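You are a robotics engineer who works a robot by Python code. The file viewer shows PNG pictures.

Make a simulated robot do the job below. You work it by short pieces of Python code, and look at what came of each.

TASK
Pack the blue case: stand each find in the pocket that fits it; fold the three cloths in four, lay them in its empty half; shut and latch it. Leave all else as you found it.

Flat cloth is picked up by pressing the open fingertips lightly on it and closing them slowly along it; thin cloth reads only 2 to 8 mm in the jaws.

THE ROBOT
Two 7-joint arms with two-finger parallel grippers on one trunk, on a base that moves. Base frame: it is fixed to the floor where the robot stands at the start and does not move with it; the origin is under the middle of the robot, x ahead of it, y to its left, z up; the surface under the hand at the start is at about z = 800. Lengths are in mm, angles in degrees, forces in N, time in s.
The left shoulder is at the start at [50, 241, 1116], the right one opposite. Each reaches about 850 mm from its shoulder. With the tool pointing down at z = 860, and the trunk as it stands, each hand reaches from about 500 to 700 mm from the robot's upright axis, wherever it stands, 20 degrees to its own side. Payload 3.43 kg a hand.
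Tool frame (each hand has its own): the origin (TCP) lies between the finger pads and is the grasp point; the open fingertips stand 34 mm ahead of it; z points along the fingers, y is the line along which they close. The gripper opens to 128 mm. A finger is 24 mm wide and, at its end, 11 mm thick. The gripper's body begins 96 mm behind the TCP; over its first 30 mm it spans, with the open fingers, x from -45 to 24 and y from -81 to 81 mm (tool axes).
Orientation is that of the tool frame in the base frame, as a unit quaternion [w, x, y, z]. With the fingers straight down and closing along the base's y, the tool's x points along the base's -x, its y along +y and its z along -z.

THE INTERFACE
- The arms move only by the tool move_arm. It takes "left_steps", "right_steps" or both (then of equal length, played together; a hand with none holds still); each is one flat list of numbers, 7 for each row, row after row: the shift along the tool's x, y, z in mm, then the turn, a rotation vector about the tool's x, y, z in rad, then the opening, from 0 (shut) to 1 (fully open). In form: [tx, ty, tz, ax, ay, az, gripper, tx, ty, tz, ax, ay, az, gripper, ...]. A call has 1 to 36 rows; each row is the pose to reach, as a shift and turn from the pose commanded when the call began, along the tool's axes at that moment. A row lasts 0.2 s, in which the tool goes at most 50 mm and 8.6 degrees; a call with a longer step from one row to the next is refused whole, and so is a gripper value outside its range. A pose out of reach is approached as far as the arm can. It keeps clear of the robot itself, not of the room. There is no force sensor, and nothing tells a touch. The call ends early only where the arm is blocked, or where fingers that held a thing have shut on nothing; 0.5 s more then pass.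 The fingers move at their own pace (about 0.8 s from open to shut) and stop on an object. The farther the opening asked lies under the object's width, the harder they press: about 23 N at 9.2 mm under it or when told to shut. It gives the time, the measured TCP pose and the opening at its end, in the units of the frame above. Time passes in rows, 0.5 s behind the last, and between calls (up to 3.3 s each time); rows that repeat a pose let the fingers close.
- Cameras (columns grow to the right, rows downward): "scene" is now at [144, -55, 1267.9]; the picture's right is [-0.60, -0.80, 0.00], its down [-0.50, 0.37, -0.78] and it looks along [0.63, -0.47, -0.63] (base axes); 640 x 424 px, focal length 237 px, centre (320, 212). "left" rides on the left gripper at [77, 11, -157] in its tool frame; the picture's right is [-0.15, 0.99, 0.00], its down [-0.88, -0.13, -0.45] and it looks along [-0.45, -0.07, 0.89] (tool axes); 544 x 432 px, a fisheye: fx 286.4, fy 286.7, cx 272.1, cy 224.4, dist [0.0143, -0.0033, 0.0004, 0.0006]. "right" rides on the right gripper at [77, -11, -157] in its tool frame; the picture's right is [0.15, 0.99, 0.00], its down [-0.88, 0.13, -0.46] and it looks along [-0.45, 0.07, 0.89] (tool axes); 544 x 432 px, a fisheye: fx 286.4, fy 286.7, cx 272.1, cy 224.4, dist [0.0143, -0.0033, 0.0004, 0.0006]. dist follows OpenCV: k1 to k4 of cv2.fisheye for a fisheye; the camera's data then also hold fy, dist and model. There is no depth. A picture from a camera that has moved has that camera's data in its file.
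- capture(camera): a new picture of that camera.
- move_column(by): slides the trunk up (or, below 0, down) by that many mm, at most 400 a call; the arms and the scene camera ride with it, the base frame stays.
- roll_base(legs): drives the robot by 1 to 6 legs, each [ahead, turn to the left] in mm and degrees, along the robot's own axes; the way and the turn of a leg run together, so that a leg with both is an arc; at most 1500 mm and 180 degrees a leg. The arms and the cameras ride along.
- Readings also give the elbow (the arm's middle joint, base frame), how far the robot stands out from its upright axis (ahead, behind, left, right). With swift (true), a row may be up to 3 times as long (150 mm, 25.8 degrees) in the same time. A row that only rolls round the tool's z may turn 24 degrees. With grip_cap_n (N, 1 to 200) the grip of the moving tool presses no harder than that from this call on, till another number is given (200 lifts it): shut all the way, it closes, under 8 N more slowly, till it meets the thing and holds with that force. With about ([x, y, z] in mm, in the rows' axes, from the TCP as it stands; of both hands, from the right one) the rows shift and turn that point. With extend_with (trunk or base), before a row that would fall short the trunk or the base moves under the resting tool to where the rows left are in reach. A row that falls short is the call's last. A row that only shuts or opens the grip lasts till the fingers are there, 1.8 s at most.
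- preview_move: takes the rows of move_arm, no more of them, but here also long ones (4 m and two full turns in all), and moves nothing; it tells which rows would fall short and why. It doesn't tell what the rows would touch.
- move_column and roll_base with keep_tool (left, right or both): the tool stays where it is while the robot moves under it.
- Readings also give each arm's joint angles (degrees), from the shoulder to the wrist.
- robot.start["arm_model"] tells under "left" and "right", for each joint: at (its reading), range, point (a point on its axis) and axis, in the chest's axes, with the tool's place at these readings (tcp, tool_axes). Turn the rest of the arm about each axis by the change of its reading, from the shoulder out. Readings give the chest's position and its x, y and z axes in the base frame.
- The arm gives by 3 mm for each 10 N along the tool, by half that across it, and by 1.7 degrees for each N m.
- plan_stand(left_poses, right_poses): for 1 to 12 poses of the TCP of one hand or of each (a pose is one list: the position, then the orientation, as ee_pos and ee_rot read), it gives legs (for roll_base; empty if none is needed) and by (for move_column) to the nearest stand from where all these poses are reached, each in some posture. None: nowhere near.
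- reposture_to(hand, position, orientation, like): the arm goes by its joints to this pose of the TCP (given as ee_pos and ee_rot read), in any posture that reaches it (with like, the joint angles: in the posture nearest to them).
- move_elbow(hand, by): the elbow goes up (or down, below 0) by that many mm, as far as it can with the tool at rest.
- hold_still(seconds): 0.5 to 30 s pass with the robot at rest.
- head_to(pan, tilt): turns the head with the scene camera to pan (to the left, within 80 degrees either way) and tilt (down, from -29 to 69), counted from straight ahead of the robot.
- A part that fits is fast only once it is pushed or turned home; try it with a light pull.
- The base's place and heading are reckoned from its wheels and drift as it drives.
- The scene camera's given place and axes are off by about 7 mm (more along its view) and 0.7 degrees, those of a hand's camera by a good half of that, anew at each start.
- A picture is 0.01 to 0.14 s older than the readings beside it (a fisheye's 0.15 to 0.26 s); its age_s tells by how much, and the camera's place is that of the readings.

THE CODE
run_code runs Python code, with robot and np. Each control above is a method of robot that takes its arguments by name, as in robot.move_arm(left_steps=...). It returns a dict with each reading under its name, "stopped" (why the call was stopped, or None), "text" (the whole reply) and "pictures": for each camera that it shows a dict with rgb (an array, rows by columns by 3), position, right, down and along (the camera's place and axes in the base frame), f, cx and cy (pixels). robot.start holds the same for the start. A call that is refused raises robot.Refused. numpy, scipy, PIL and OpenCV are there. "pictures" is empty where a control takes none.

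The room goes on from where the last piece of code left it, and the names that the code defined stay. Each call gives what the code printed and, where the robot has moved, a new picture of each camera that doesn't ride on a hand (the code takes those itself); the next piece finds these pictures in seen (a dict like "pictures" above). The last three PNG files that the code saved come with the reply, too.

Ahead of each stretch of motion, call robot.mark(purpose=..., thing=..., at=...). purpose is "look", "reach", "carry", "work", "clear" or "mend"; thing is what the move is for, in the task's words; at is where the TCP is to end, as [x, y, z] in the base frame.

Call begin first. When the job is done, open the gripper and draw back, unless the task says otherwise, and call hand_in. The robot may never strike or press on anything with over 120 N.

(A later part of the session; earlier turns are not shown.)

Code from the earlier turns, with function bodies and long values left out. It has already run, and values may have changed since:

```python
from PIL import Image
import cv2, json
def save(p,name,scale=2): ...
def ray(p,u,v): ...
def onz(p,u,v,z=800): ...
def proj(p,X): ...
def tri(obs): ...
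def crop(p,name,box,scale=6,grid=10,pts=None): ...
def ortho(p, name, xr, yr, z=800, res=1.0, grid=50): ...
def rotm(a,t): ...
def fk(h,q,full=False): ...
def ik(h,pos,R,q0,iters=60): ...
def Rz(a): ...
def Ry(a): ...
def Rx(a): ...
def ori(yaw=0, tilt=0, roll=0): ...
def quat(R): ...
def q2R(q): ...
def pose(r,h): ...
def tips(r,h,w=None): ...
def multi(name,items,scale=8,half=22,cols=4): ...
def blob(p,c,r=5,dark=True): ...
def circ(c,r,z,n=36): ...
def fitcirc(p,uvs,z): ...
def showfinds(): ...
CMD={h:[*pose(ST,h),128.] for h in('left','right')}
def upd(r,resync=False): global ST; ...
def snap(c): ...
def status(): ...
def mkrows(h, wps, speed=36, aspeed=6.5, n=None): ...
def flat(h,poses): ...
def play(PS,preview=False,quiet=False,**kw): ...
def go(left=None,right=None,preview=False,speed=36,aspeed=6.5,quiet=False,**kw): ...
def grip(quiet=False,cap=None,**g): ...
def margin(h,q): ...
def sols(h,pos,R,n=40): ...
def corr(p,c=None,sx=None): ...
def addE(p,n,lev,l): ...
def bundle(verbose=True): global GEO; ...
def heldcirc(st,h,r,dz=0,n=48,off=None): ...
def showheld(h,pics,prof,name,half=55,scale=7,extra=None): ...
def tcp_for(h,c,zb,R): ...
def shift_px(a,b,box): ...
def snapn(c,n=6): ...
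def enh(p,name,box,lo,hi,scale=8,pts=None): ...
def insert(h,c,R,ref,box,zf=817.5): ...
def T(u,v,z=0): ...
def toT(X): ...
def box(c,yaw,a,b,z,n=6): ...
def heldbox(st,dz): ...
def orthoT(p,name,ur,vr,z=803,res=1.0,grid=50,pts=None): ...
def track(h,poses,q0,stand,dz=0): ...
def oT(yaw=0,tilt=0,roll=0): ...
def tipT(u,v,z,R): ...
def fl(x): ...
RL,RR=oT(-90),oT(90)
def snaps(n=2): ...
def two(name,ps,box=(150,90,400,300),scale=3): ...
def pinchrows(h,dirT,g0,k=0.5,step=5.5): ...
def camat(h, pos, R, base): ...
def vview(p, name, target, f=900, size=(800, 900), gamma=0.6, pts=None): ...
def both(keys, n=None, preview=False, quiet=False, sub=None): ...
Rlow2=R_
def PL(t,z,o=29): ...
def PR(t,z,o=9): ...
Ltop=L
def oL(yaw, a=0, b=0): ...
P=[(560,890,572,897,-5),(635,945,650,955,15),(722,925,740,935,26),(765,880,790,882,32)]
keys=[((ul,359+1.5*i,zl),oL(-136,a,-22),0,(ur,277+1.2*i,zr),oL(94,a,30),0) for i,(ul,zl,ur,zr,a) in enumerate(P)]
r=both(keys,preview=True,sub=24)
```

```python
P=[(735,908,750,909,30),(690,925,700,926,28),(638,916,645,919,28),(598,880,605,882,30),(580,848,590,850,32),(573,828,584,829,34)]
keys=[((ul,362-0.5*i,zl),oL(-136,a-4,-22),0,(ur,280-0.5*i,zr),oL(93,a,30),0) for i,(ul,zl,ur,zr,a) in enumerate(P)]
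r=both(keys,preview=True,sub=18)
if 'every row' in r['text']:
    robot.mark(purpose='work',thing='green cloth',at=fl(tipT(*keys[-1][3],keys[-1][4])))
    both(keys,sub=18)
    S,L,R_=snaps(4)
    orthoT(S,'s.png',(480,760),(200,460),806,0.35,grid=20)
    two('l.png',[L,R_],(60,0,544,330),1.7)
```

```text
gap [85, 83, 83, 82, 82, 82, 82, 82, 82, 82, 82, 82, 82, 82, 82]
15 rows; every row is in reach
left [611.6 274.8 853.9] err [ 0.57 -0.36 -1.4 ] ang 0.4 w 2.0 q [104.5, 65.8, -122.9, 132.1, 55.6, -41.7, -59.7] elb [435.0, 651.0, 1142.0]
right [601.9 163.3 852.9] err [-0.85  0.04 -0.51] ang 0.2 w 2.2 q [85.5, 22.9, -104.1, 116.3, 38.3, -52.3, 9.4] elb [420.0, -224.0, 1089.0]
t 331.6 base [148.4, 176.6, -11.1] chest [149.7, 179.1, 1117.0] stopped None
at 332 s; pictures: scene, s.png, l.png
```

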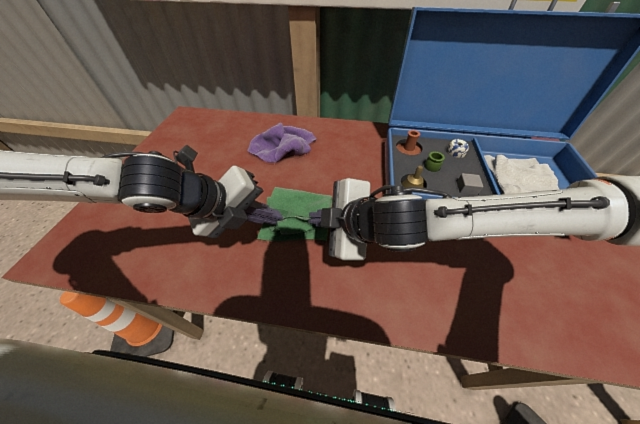

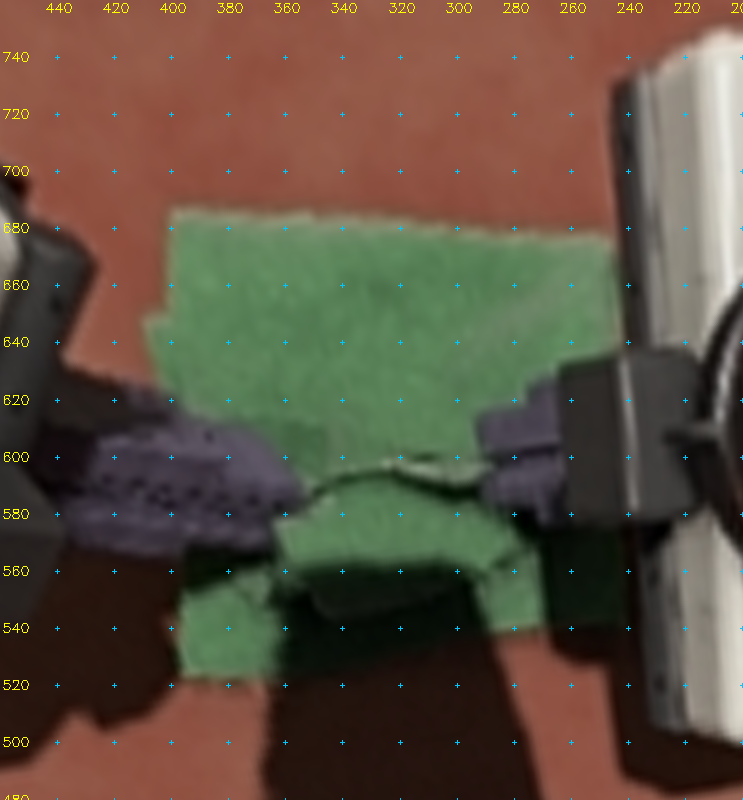

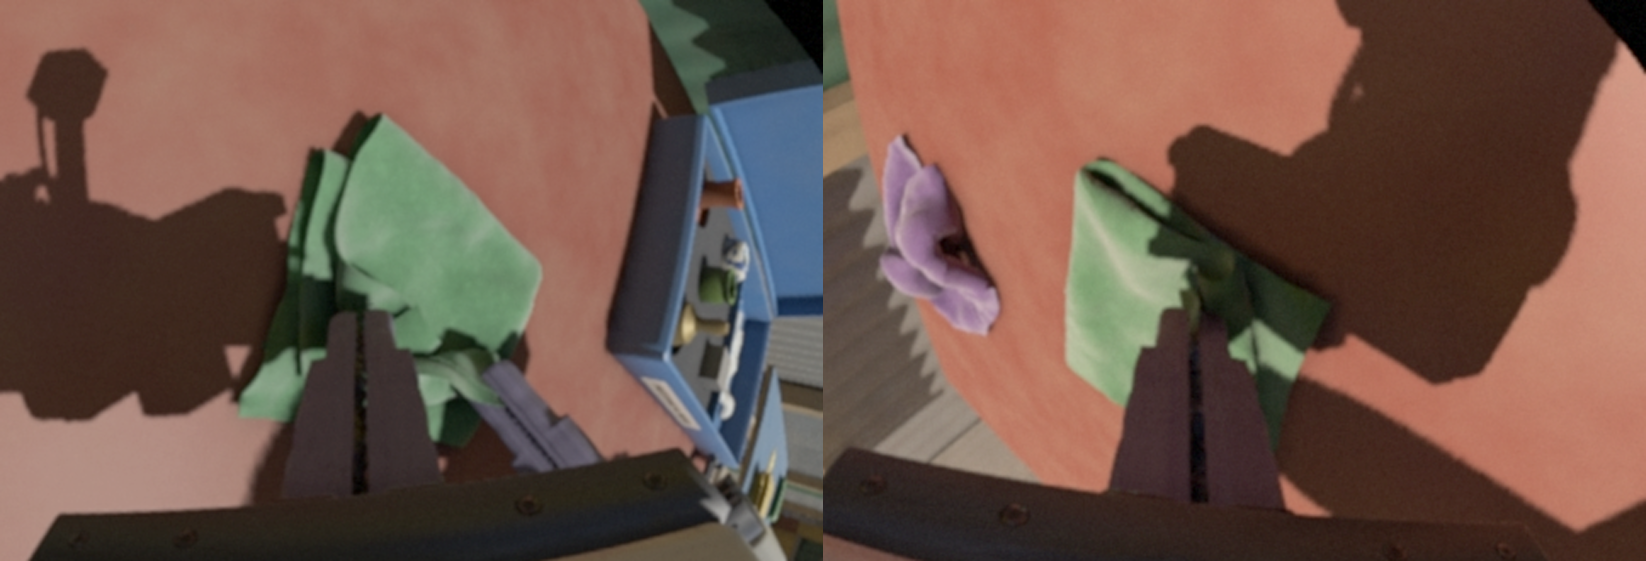

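```python
RLe,RRe=CMD['left'][1],CMD['right'][1]
robot.mark(purpose='clear',thing='green cloth',at=fl(tipT(600,230,900,RRe)))
def rowsto(h,pts,R): return [(tipT(*p[:3],R),R,p[3]) for p in pts]
play({'left':rowsto('left',[(571,361,828,10),(567,365,829,20),(562,372,832,30),(558,384,842,36),(555,402,868,40)],RLe),
      'right':rowsto('right',[(581,277,829,10),(576,276,830,20),(571,272,833,30),(567,264,843,36),(565,246,868,40)],RRe)},quiet=True)
Rl2=oL(-100,12,-12);Rr2=oL(90,15,14)
go(left=[(tipT(590,480,935,Rl2),Rl2,50)],right=[(tipT(600,205,915,Rr2),Rr2,66)])
S,L,R_=snaps(6)
orthoT(S,'s.png',(460,740),(200,460),808,0.35,grid=20)
two('l.png',[L,R_],(60,0,544,330),1.7)
```

```text
left [655.2 383.3 967.5] err [-0.28 -0.85 -0.03] ang 0.1 w 51.0 q [124.0, 67.9, -116.1, 110.5, 104.7, -74.2, -60.1] elb [411.0, 660.0, 1183.0]
right [614.8  96.7 946.7] err [-1.03  0.24 -0.17] ang 0.2 w 66.8 q [103.8, 22.5, -96.6, 102.2, 90.4, -69.2, -12.4] elb [415.0, -220.0, 1183.0]
t 335.4 base [148.4, 176.6, -11.1] chest [149.6, 179.2, 1115.5] stopped None
at 335 s; pictures: scene, s.png, l.png
```

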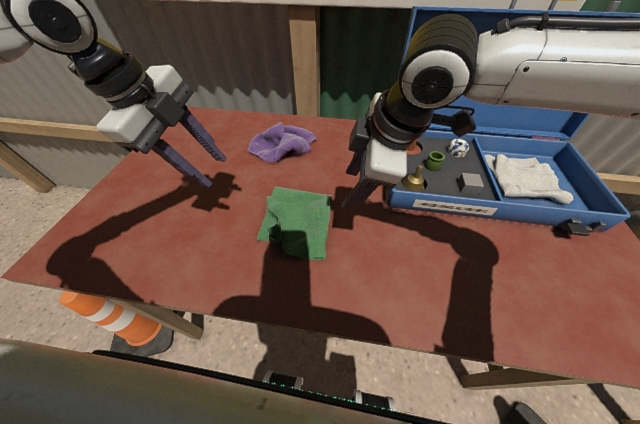

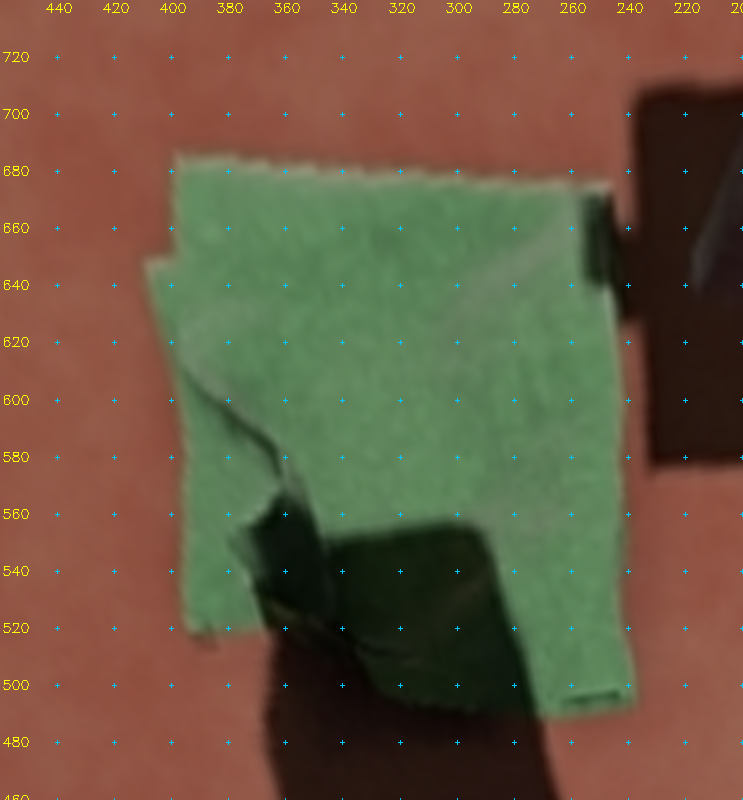

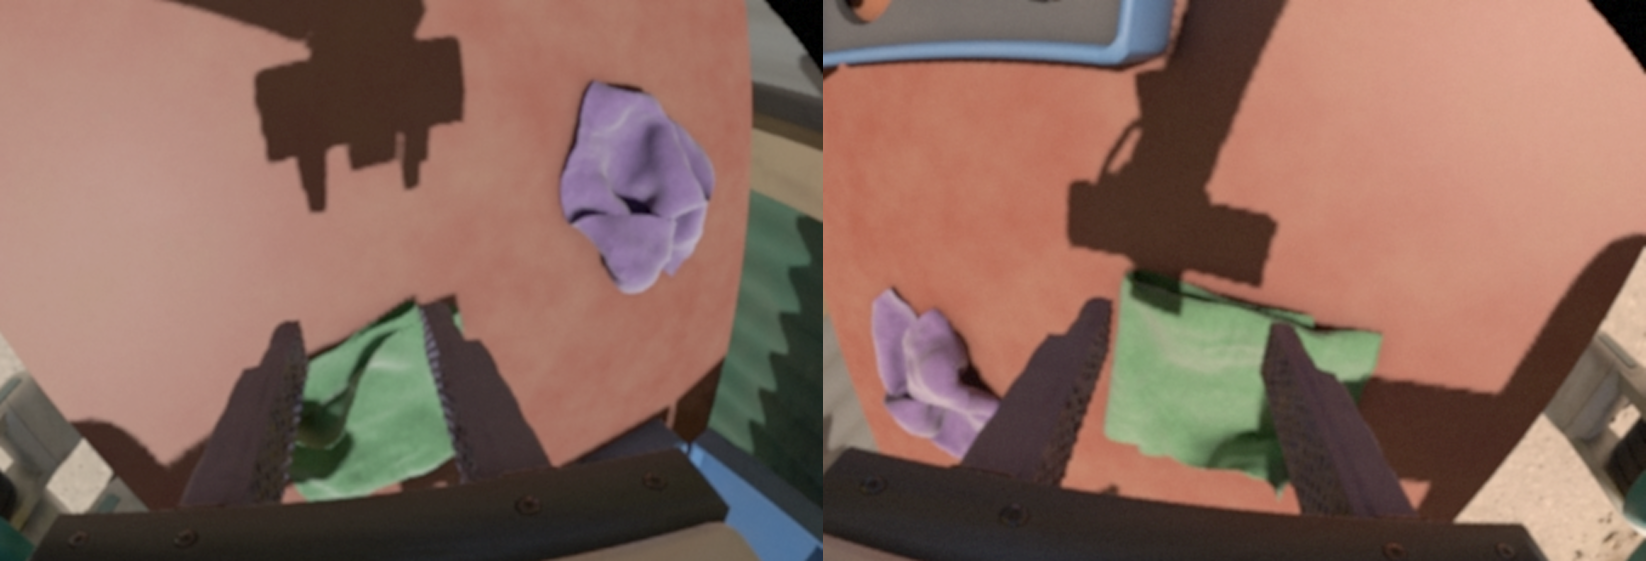

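```python
robot.mark(purpose='reach',thing='green cloth',at=fl(tipT(646,315,800,RR)))
r=robot.roll_base(legs=[[48,0]]);upd(r,True);print(r['stopped']);status()
CMD['left'][2]=50;CMD['right'][2]=66
RRp=oT(90,3)
W=[(tipT(646,306,865,RRp),RRp,72)]
r=go(right=W+[(tipT(646,313,799.5,RRp),RRp,72)],preview=True)
if 'every row' in r['text']:
    go(right=W)
    S,L,R_=snaps(6)
    orthoT(R_,'r.png',(560,740),(200,440),812,0.3,grid=20)
    orthoT(L,'l.png',(460,740),(200,460),810,0.35,grid=20)
    orthoT(S,'s.png',(460,740),(200,460),808,0.35,grid=20)
```

```text
None
left [701.9 373.4 967.4] err [0. 0. 0.] ang 0.0 w 51.0 q [124.0, 67.9, -116.1, 110.5, 104.6, -74.1, -60.1] elb [458.0, 651.0, 1183.0]
right [661.   86.8 946.6] err [0. 0. 0.] ang 0.0 w 66.8 q [103.8, 22.5, -96.6, 102.2, 90.4, -69.2, -12.4] elb [460.0, -229.0, 1183.0]
t 336.7 base [194.6, 172.6, -11.0] chest [195.8, 170.3, 1115.5] stopped None
6 rows; every row is in reach
left [702.3 373.  967.4] err [ 0.4 -0.4  0. ] ang 0.0 w 51.0 q [123.9, 67.9, -116.1, 110.5, 104.6, -74.1, -60.1] elb [459.0, 650.0, 1183.0]
right [686.9 193.2 898. ] err [-0.45 -0.23 -0.95] ang 0.2 w 72.0 q [96.6, -10.2, -96.7, 59.1, 100.8, -84.0, -23.3] elb [508.0, -61.0, 1148.0]
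t 338.0 base [194.9, 172.5, -11.0] chest [196.2, 170.0, 1115.5] stopped None
at 338 s; pictures: scene, r.png, l.png, s.png
```

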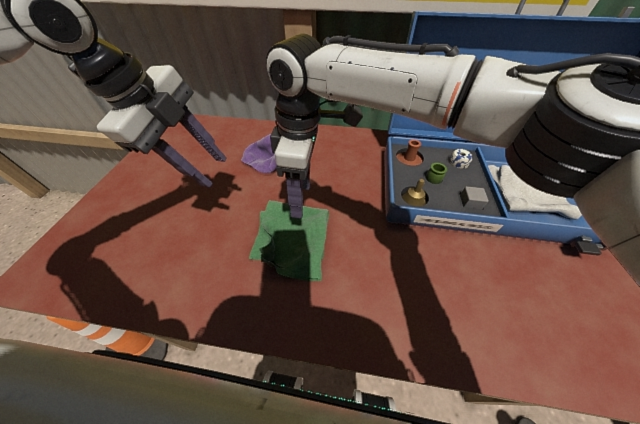

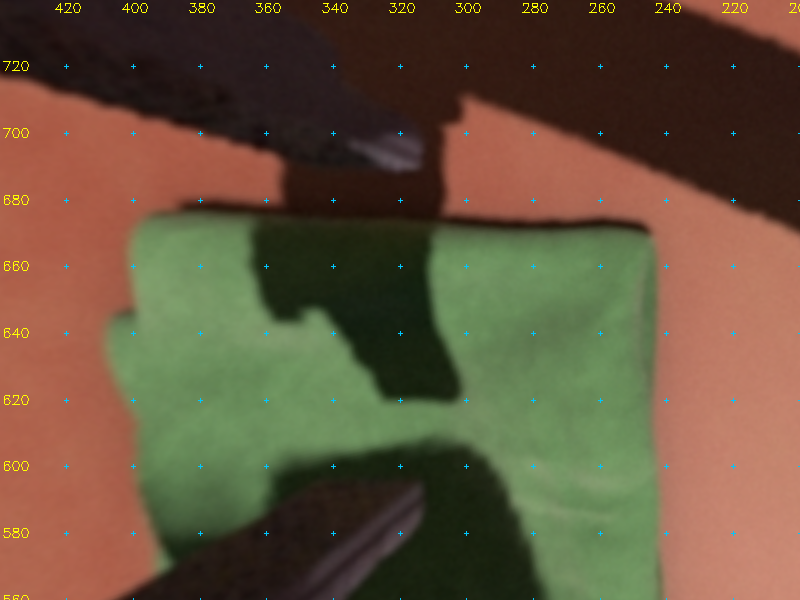

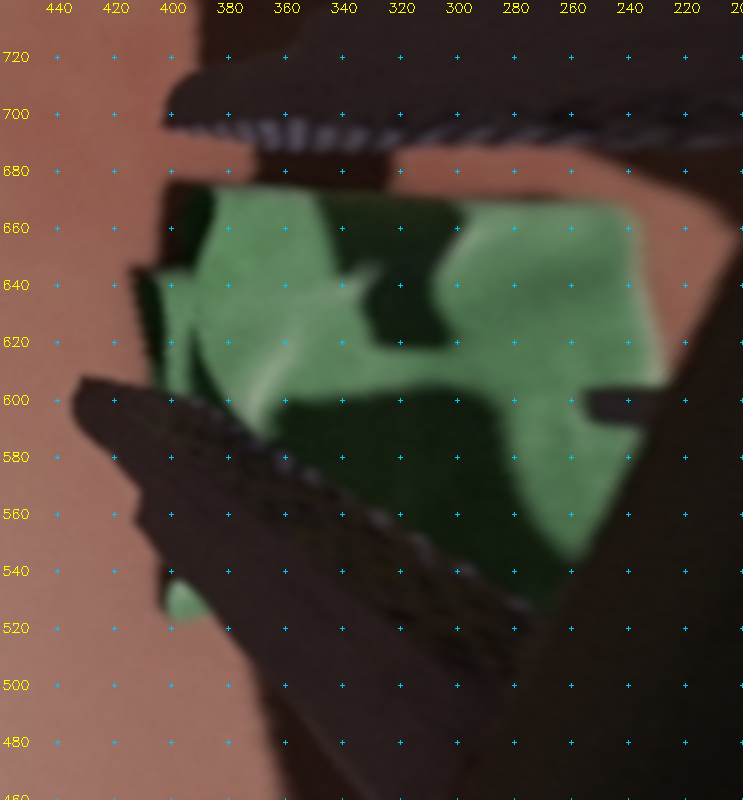

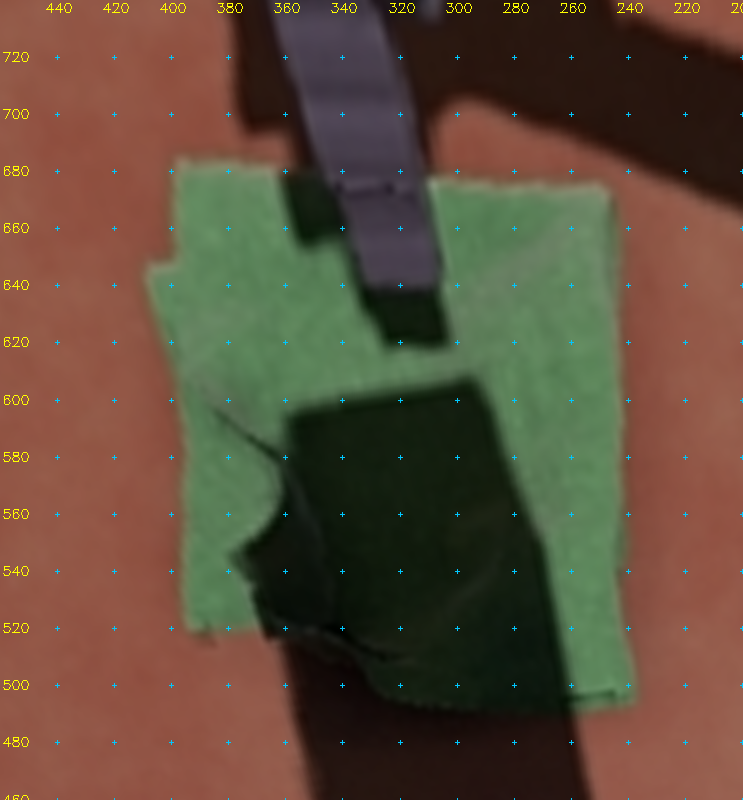

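```python
RRp=oT(92,1.5)
pp=tipT(641,314,799.2,RRp)
go(right=[(tipT(641,313,828,RRp),RRp,72,26),(pp,RRp,72,12)],quiet=True)
robot.mark(purpose='carry',thing='green cloth',at=fl(tipT(738,-262,838,oL(90,20,0))))
play({'right':pinchrows('right',(-1,-0.035,0),72,step=7)})
S,L,R_=snaps(4)
two('l.png',[L,R_],(150,90,420,330),2.8)
```

```text
left [702.1 373.4 967.3] err [ 0.2  0.  -0.1] ang 0.0 w 51.0 q [123.6, 68.0, -116.3, 110.7, 104.3, -73.7, -60.1] elb [459.0, 651.0, 1185.0]
right [651.4 206.9 836.6] err [ 1.21 -0.55  3.41] ang 0.4 w 4.0 q [92.3, -10.5, -102.3, 67.0, 97.2, -77.6, -17.0] elb [509.0, -60.0, 1126.0]
t 342.2 base [194.9, 172.6, -11.0] chest [196.0, 170.2, 1118.7] stopped None
at 342 s; pictures: scene, l.png
```

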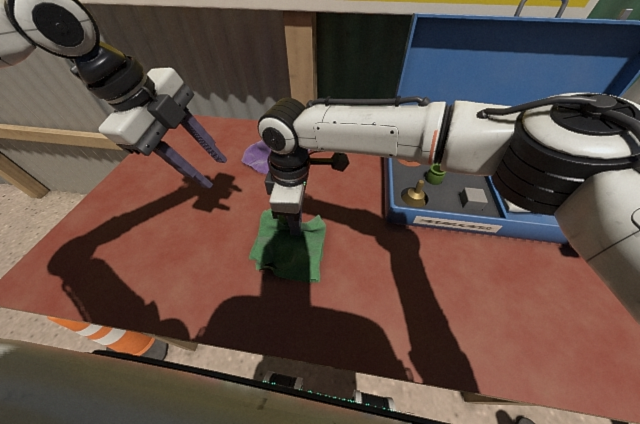

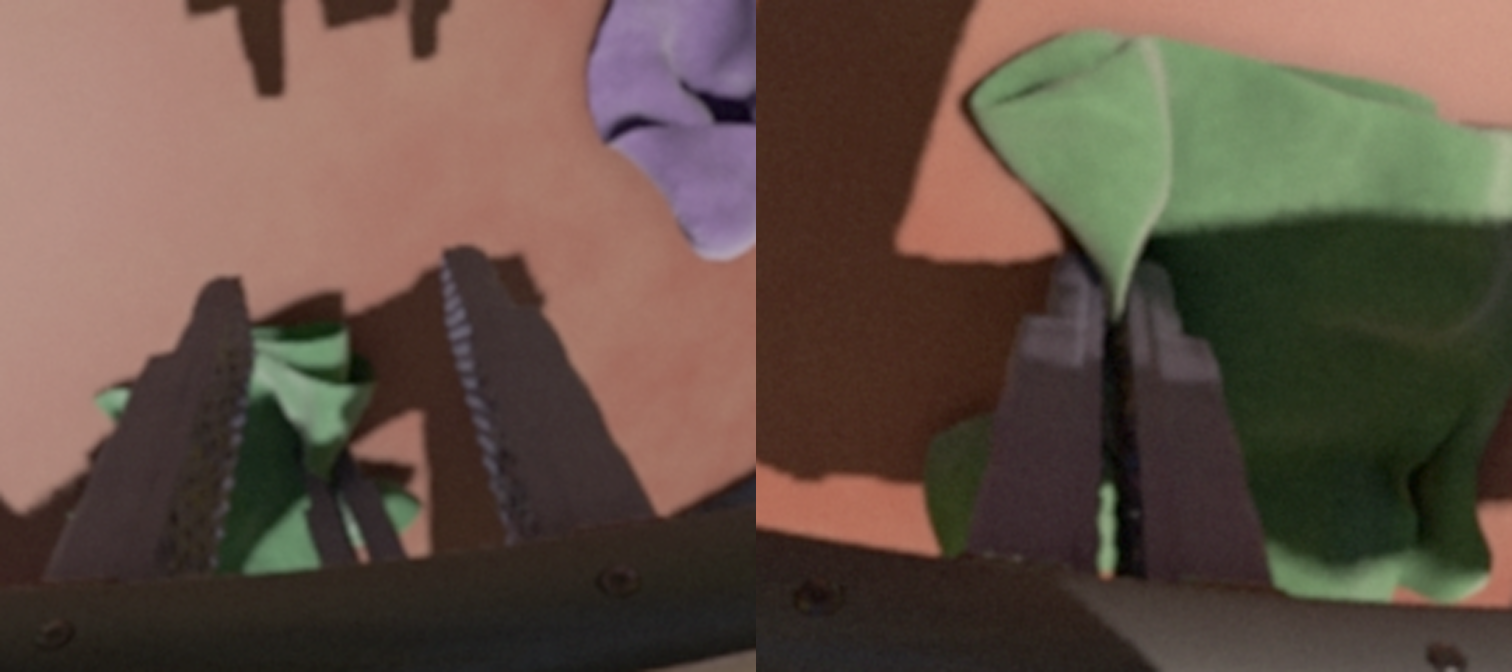

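```python
p,R,_=CMD['right'];t0=toT(p+34*R[:,2])
go(right=[(tipT(t0[0],t0[1],820,RRp),RRp,0,14),(tipT(t0[0]-6,t0[1],870,RRp),RRp,0,20)])
S,L,R_=snaps(4)
two('l.png',[L,R_],(150,90,420,330),2.8)
VS=vview(S,'s.png',T(580,320,830),f=1800,size=(900,800),gamma=0.55)
```

```text
left [702.4 373.3 967.5] err [ 0.5 -0.1  0.1] ang 0.0 w 51.0 q [123.9, 67.9, -116.1, 110.5, 104.6, -74.1, -60.1] elb [459.0, 650.0, 1183.0]
right [644.3 208.1 904.1] err [ 0.03 -0.34  0.11] ang 0.1 w 4.0 q [99.3, -9.4, -97.4, 69.4, 102.1, -83.5, -16.0] elb [506.0, -65.0, 1162.0]
t 343.7 base [194.9, 172.6, -11.0] chest [196.3, 170.2, 1115.7] stopped None
at 344 s; pictures: scene, l.png, s.png
```

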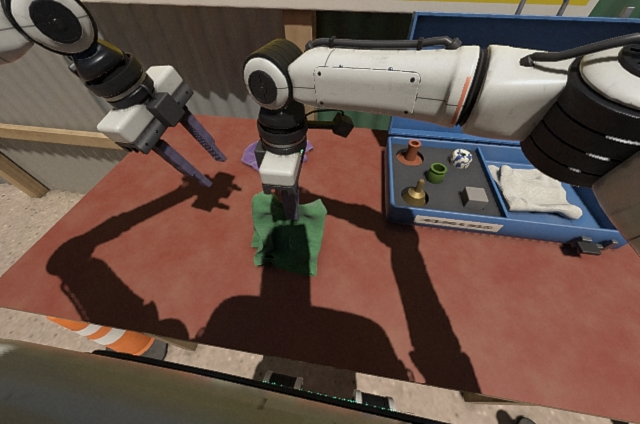

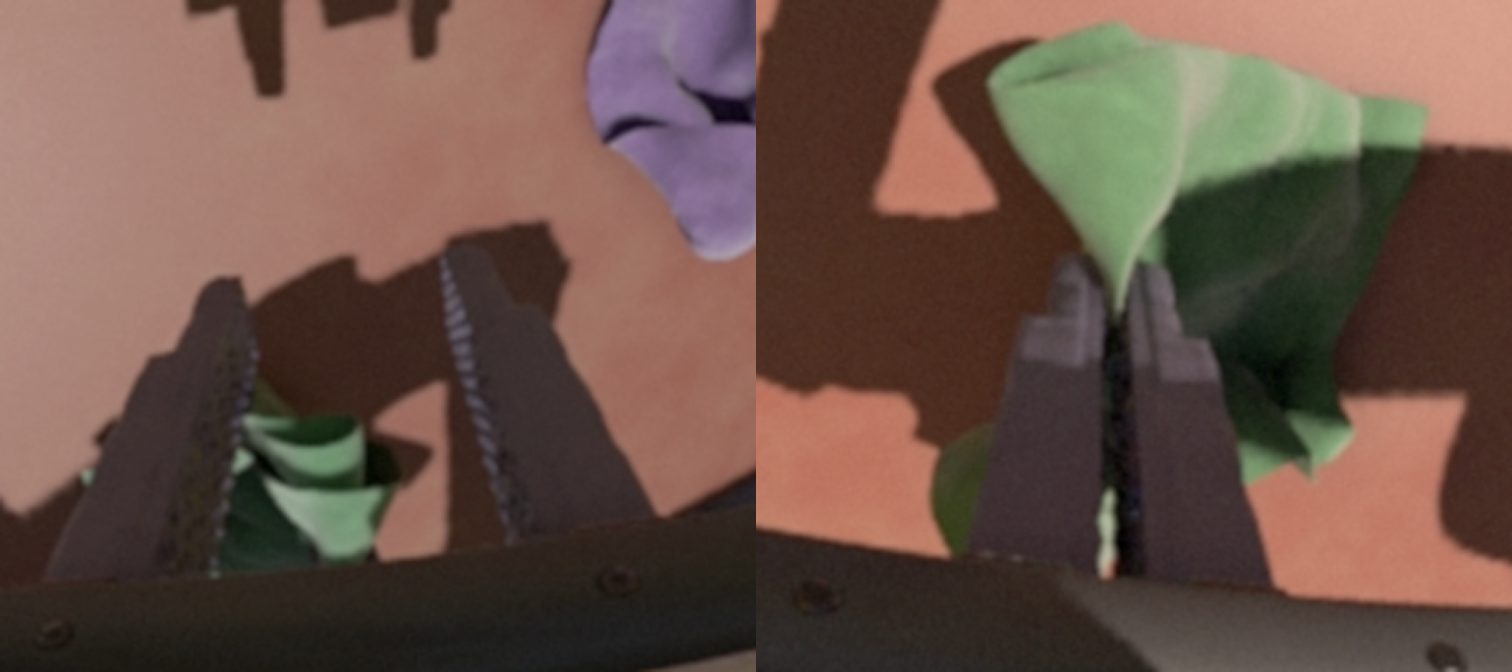

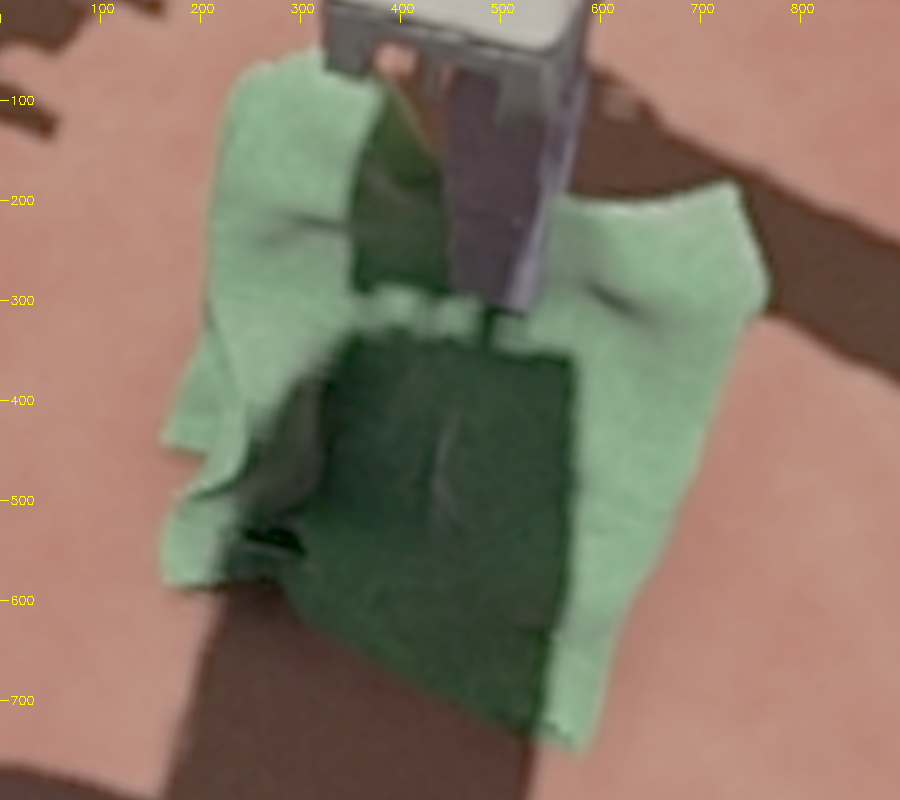

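```python
go(right=[(tipT(600,305,930,RRp),RRp,0,24),(tipT(610,262,1000,oT(85,1)),oT(85,1),0,26)])
```

```text
left [702.4 373.4 967.1] err [ 0.5  0.  -0.3] ang 0.0 w 51.0 q [124.0, 67.9, -116.1, 110.5, 104.7, -74.2, -60.1] elb [459.0, 650.0, 1182.0]
right [ 644.8  156.8 1034.6] err [ 0.07 -0.35  0.61] ang 0.1 w 4.0 q [110.9, -2.0, -88.8, 69.7, 109.7, -96.4, -13.4] elb [488.0, -101.0, 1225.0]
t 346.0 base [194.9, 172.6, -11.0] chest [196.4, 170.3, 1114.7] stopped None
at 346 s; pictures: scene
```

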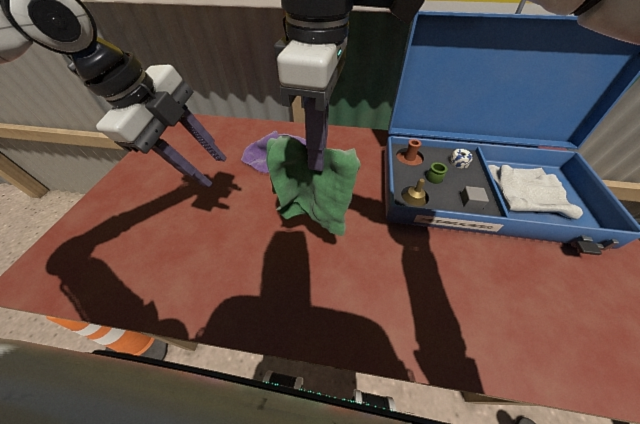

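```python
S,L,R_=snaps(4)
two('l.png',[L,R_],(130,60,440,330),2.6)
VS=vview(S,'s.png',T(605,265,930),f=1600,size=(900,800),gamma=0.55)
```

```text
at 347 s; pictures: l.png, s.png
```

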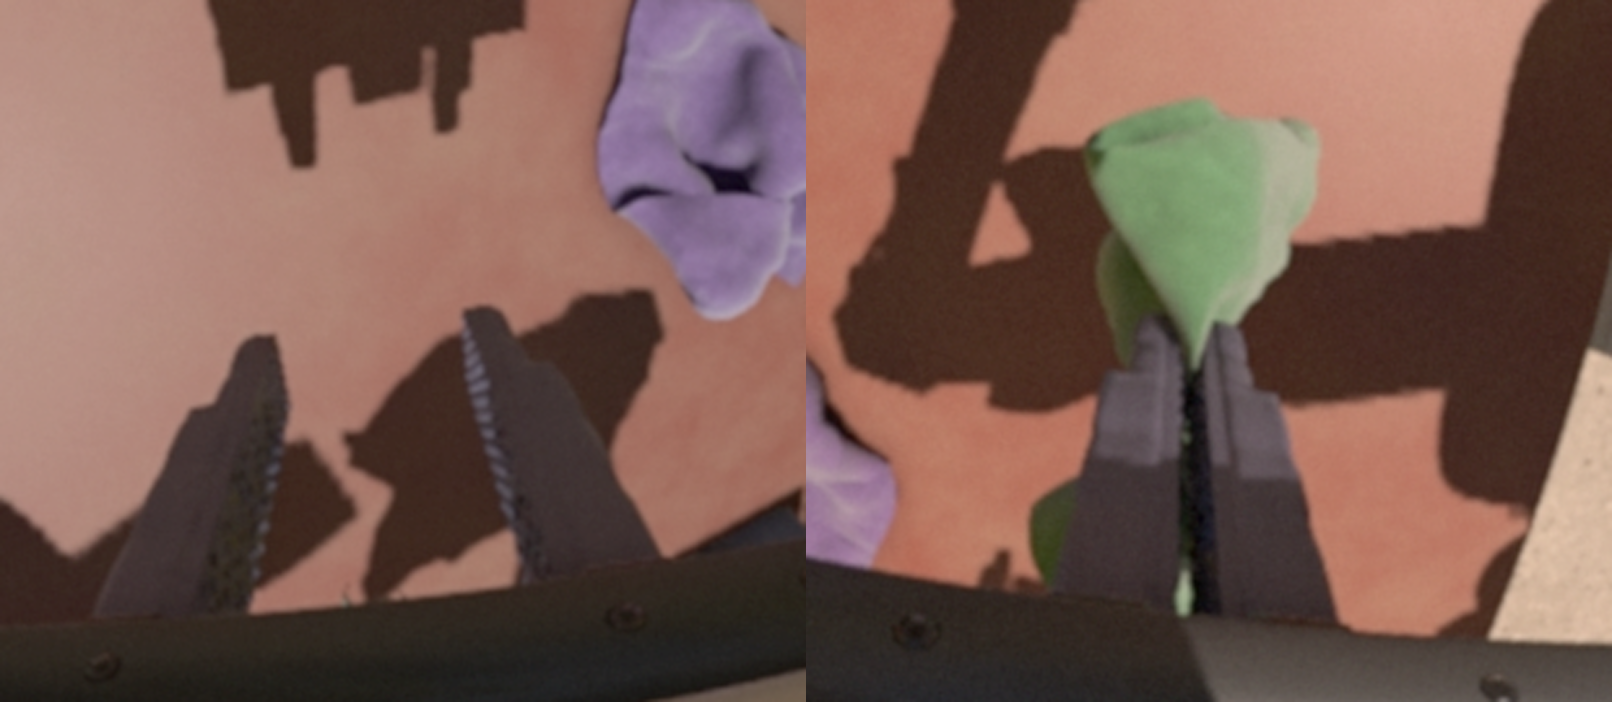

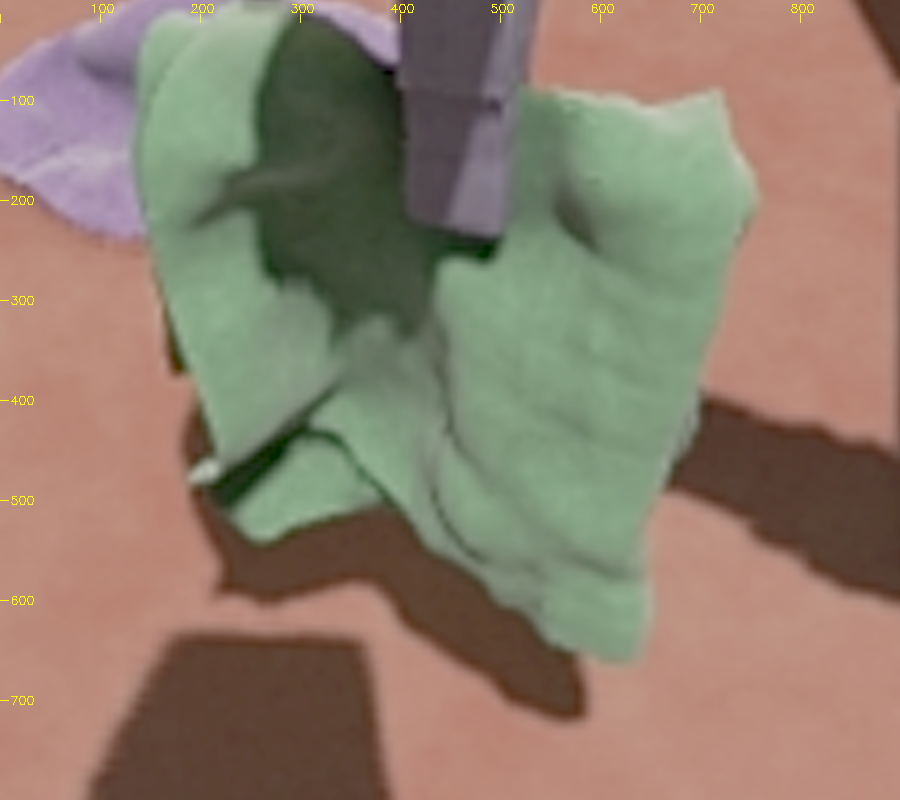

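```python
W=[(tipT(615,150,1042,oL(35)),oL(35),0),(tipT(660,-40,1052,oL(-35,10)),oL(-35,10),0),(tipT(770,-215,1030,oL(-82,26)),oL(-82,26),0),(tipT(852,-250,985,oL(-90,36)),oL(-90,36),0)]
Wlay=[(tipT(846,-250,955,oL(-90,38)),oL(-90,38),0,22),(tipT(818,-250,920,oL(-90,36)),oL(-90,36),0,22),(tipT(786,-250,886,oL(-90,32)),oL(-90,32),0,22),(tipT(760,-250,860,oL(-90,26)),oL(-90,26),0,20),(tipT(746,-250,843,oL(-90,20)),oL(-90,20),0,16)]
r=go(right=W+Wlay,preview=True)
if 'every row' in r['text']:
    go(right=W)
    r=robot.head_to(pan=-25,tilt=48);upd(r)
    S,L,R_=snaps(4)
    two('r.png',[R_],(100,30,460,330),2.6)
    VS=vview(S,'s.png',T(800,-255,880),f=1800,size=(900,800),gamma=0.7)
```

```text
38 rows; every row is in reach
left [702.3 373.4 967.2] err [ 0.4  0.  -0.2] ang 0.0 w 51.0 q [124.0, 67.9, -116.1, 110.5, 104.6, -74.2, -60.1] elb [459.0, 650.0, 1182.0]
right [ 780.3 -384.3 1013. ] err [ 0.96 -0.41  0.49] ang 0.2 w 3.8 q [111.4, 52.0, -110.0, 64.9, 96.3, -57.8, 101.2] elb [345.0, -341.0, 1184.0]
t 353.1 base [194.9, 172.6, -11.0] chest [196.3, 170.4, 1115.3] stopped None
at 355 s; pictures: scene, r.png, s.png
```

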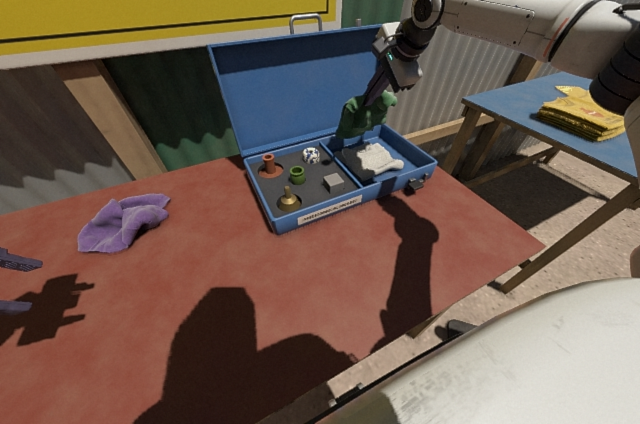

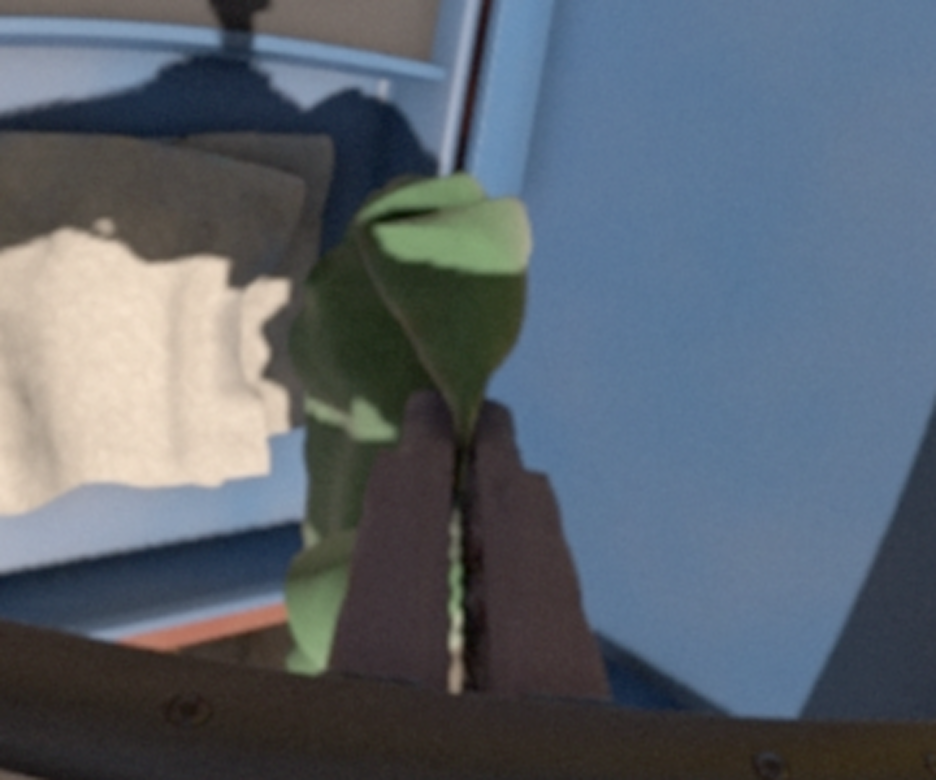

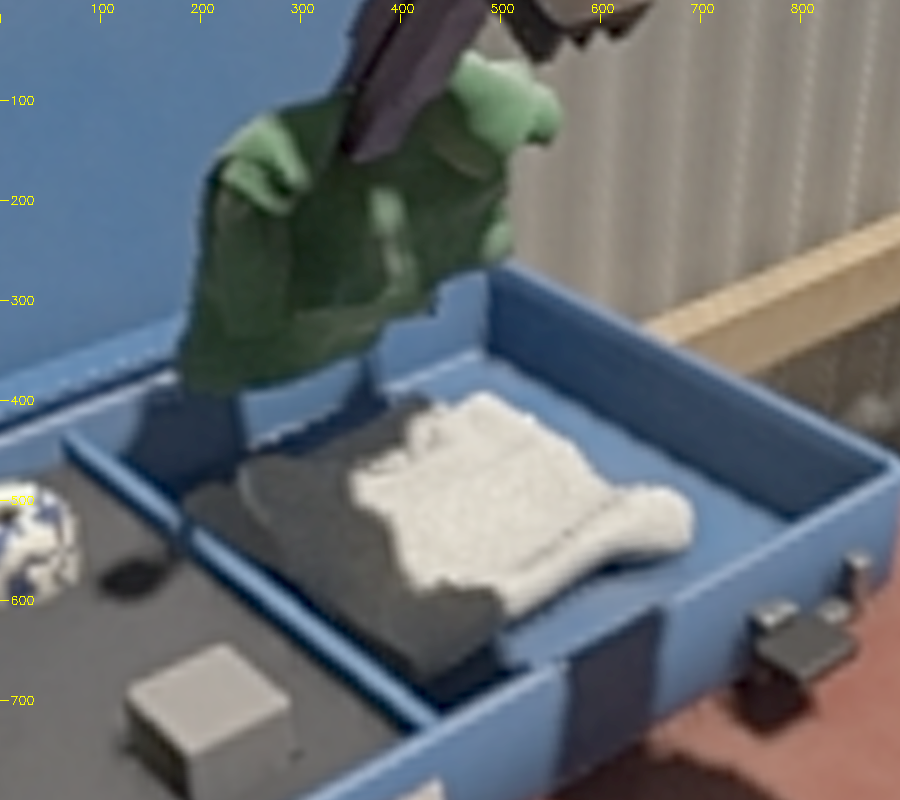

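```python
go(right=Wlay)
S,L,R_=snaps(4)
two('r.png',[R_],(100,30,500,330),2.4)
VS=vview(S,'s.png',T(790,-255,840),f=2000,size=(900,800),gamma=0.7)
```

```text
left [702.3 373.3 967.2] err [ 0.4 -0.1 -0.2] ang 0.0 w 51.0 q [123.9, 67.9, -116.1, 110.5, 104.6, -74.1, -60.1] elb [459.0, 650.0, 1183.0]
right [ 683.7 -367.7  875.5] err [0.66 0.08 0.55] ang 0.4 w 3.8 q [105.3, 60.8, -116.0, 80.2, 93.7, -60.0, 107.0] elb [309.0, -364.0, 1151.0]
t 356.8 base [194.9, 172.5, -11.0] chest [196.3, 170.3, 1115.6] stopped None
at 357 s; pictures: scene, r.png, s.png
```

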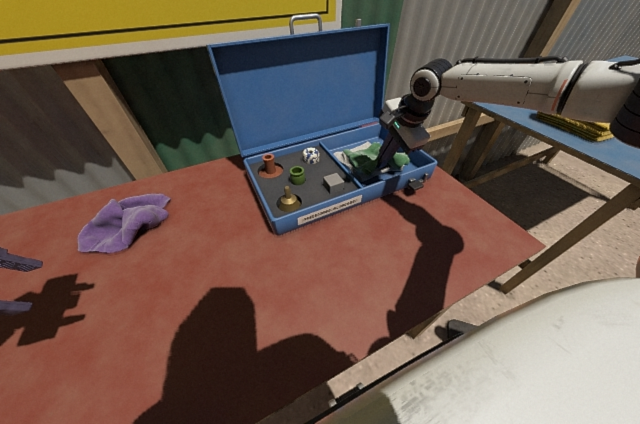

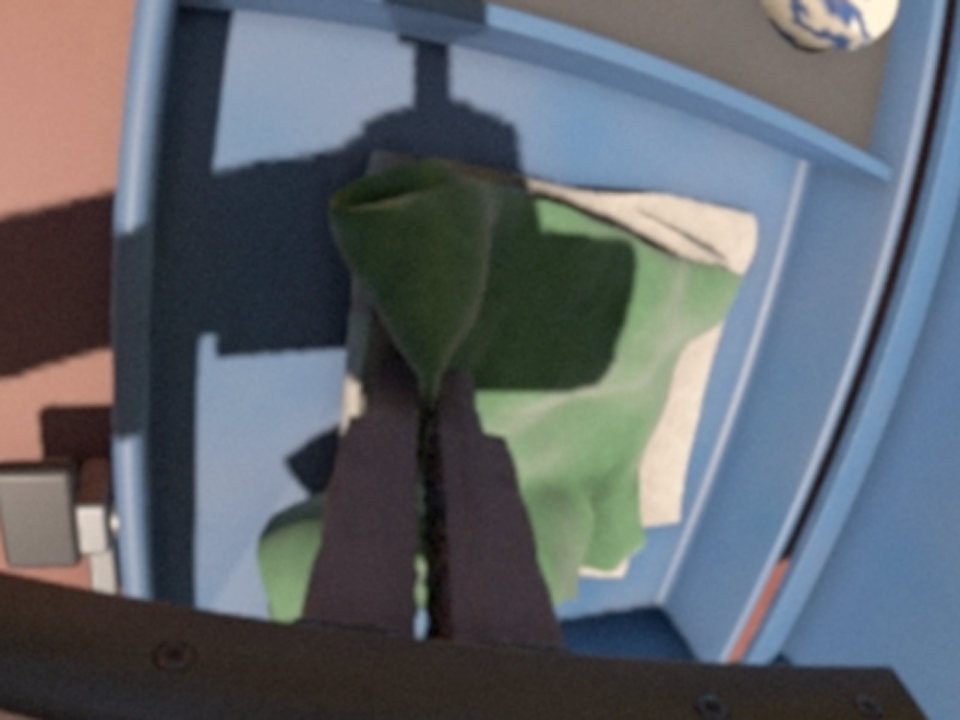

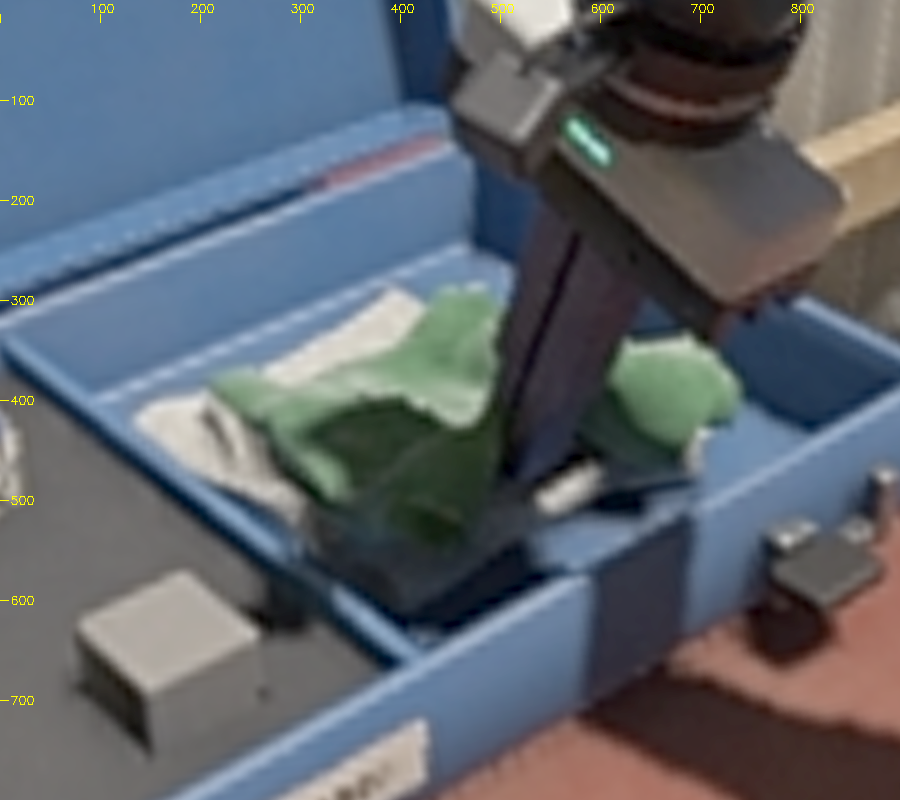

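```python
R=oL(-90,20)
robot.mark(purpose='clear',thing='green cloth',at=fl(tipT(700,-235,965,R)))
play({'right':rowsto('right',[(741,-250,844,12),(735,-250,846,24),(729,-250,851,38),(722,-250,875,42),(712,-248,915,46),(700,-240,960,50)],R)})
S,L,R_=snaps(6)
orthoT(R_,'r.png',(650,950),(-400,-120),825,0.35,grid=20)
VS=vview(S,'s.png',T(790,-255,830),f=2400,size=(900,700),gamma=0.7)
```

```text
left [702.4 373.3 967.2] err [ 0.5 -0.1 -0.2] ang 0.0 w 51.0 q [124.0, 67.9, -116.1, 110.5, 104.7, -74.2, -60.1] elb [459.0, 650.0, 1182.0]
right [ 639.4 -349.7  993.1] err [0.08 0.62 1.15] ang 0.2 w 50.4 q [120.8, 67.6, -112.2, 91.3, 94.3, -77.5, 110.9] elb [263.0, -373.0, 1178.0]
t 358.5 base [194.9, 172.6, -11.0] chest [196.3, 170.3, 1114.9] stopped None
at 359 s; pictures: scene, r.png, s.png
```

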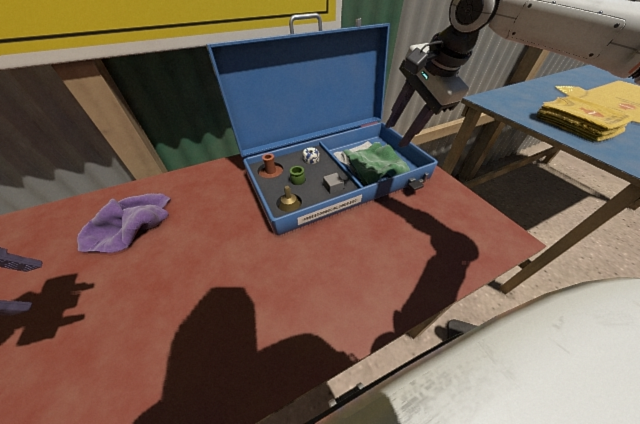

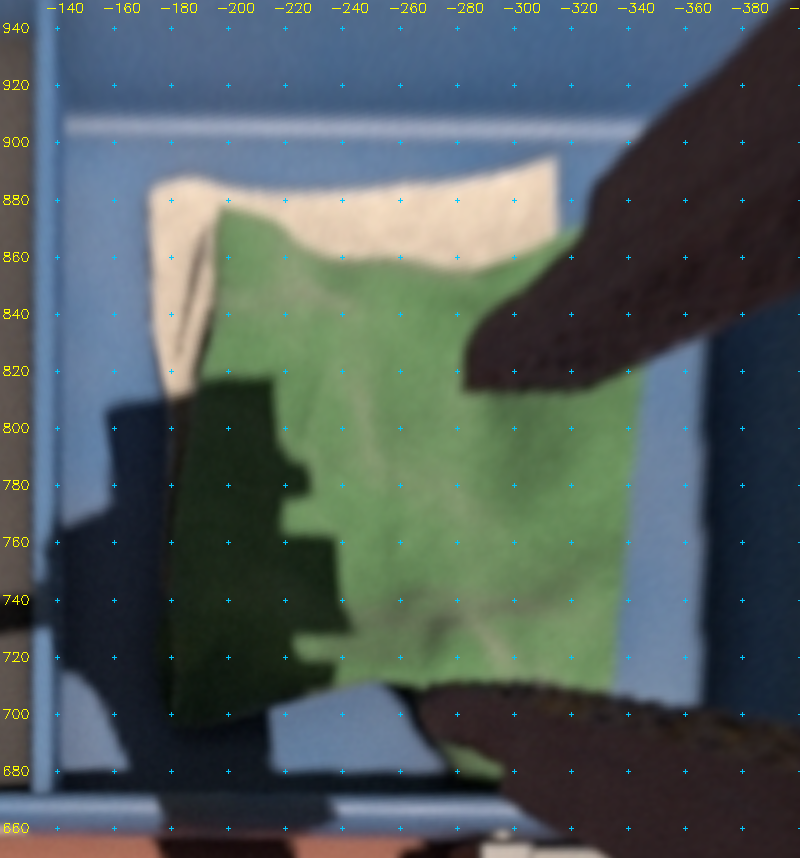

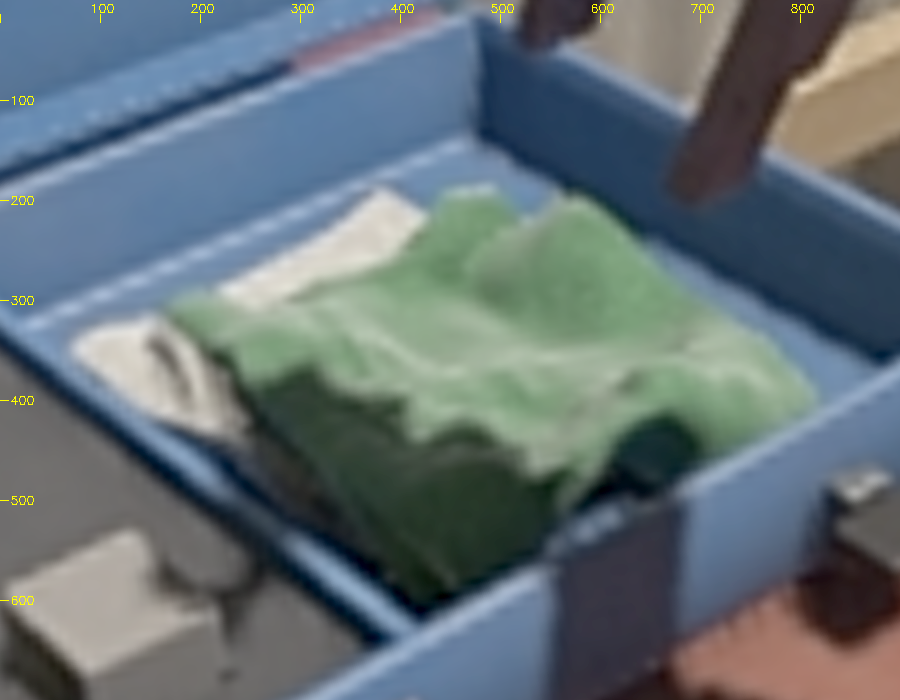

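```python
Scase=S
r=robot.head_to(pan=10,tilt=50);upd(r)
S,L,R_=snaps(10)
c=T(870,435,820)
V1=vview(S,None,c,f=2400,size=(800,520),gamma=0.8)
V2=vview(Ltop,None,c,f=1200,size=(800,620),gamma=0.6)
V3=vview(L,None,c,f=1400,size=(800,620),gamma=0.8)
V4=vview(Rlow2,None,c,f=1500,size=(800,520),gamma=0.7)
def lab(V):
    im=V['rgb'].copy();H,W=im.shape[:2]
    for xx in range(0,W,100): cv2.putText(im,str(xx),(xx-10,12),0,0.4,(255,255,0),1);cv2.line(im,(xx,14),(xx,22),(255,255,0),1)
    for yy in range(100,H,100): cv2.putText(im,str(yy),(10,yy+4),0,0.4,(255,255,0),1);cv2.line(im,(0,yy),(8,yy),(255,255,0),1)
    return im
Image.fromarray(np.vstack([lab(V1),lab(V4)])).save('s.png');Image.fromarray(lab(V2)).save('l.png');Image.fromarray(lab(V3)).save('r.png')
```

```text
at 360 s; pictures: scene, s.png, l.png, r.png
```

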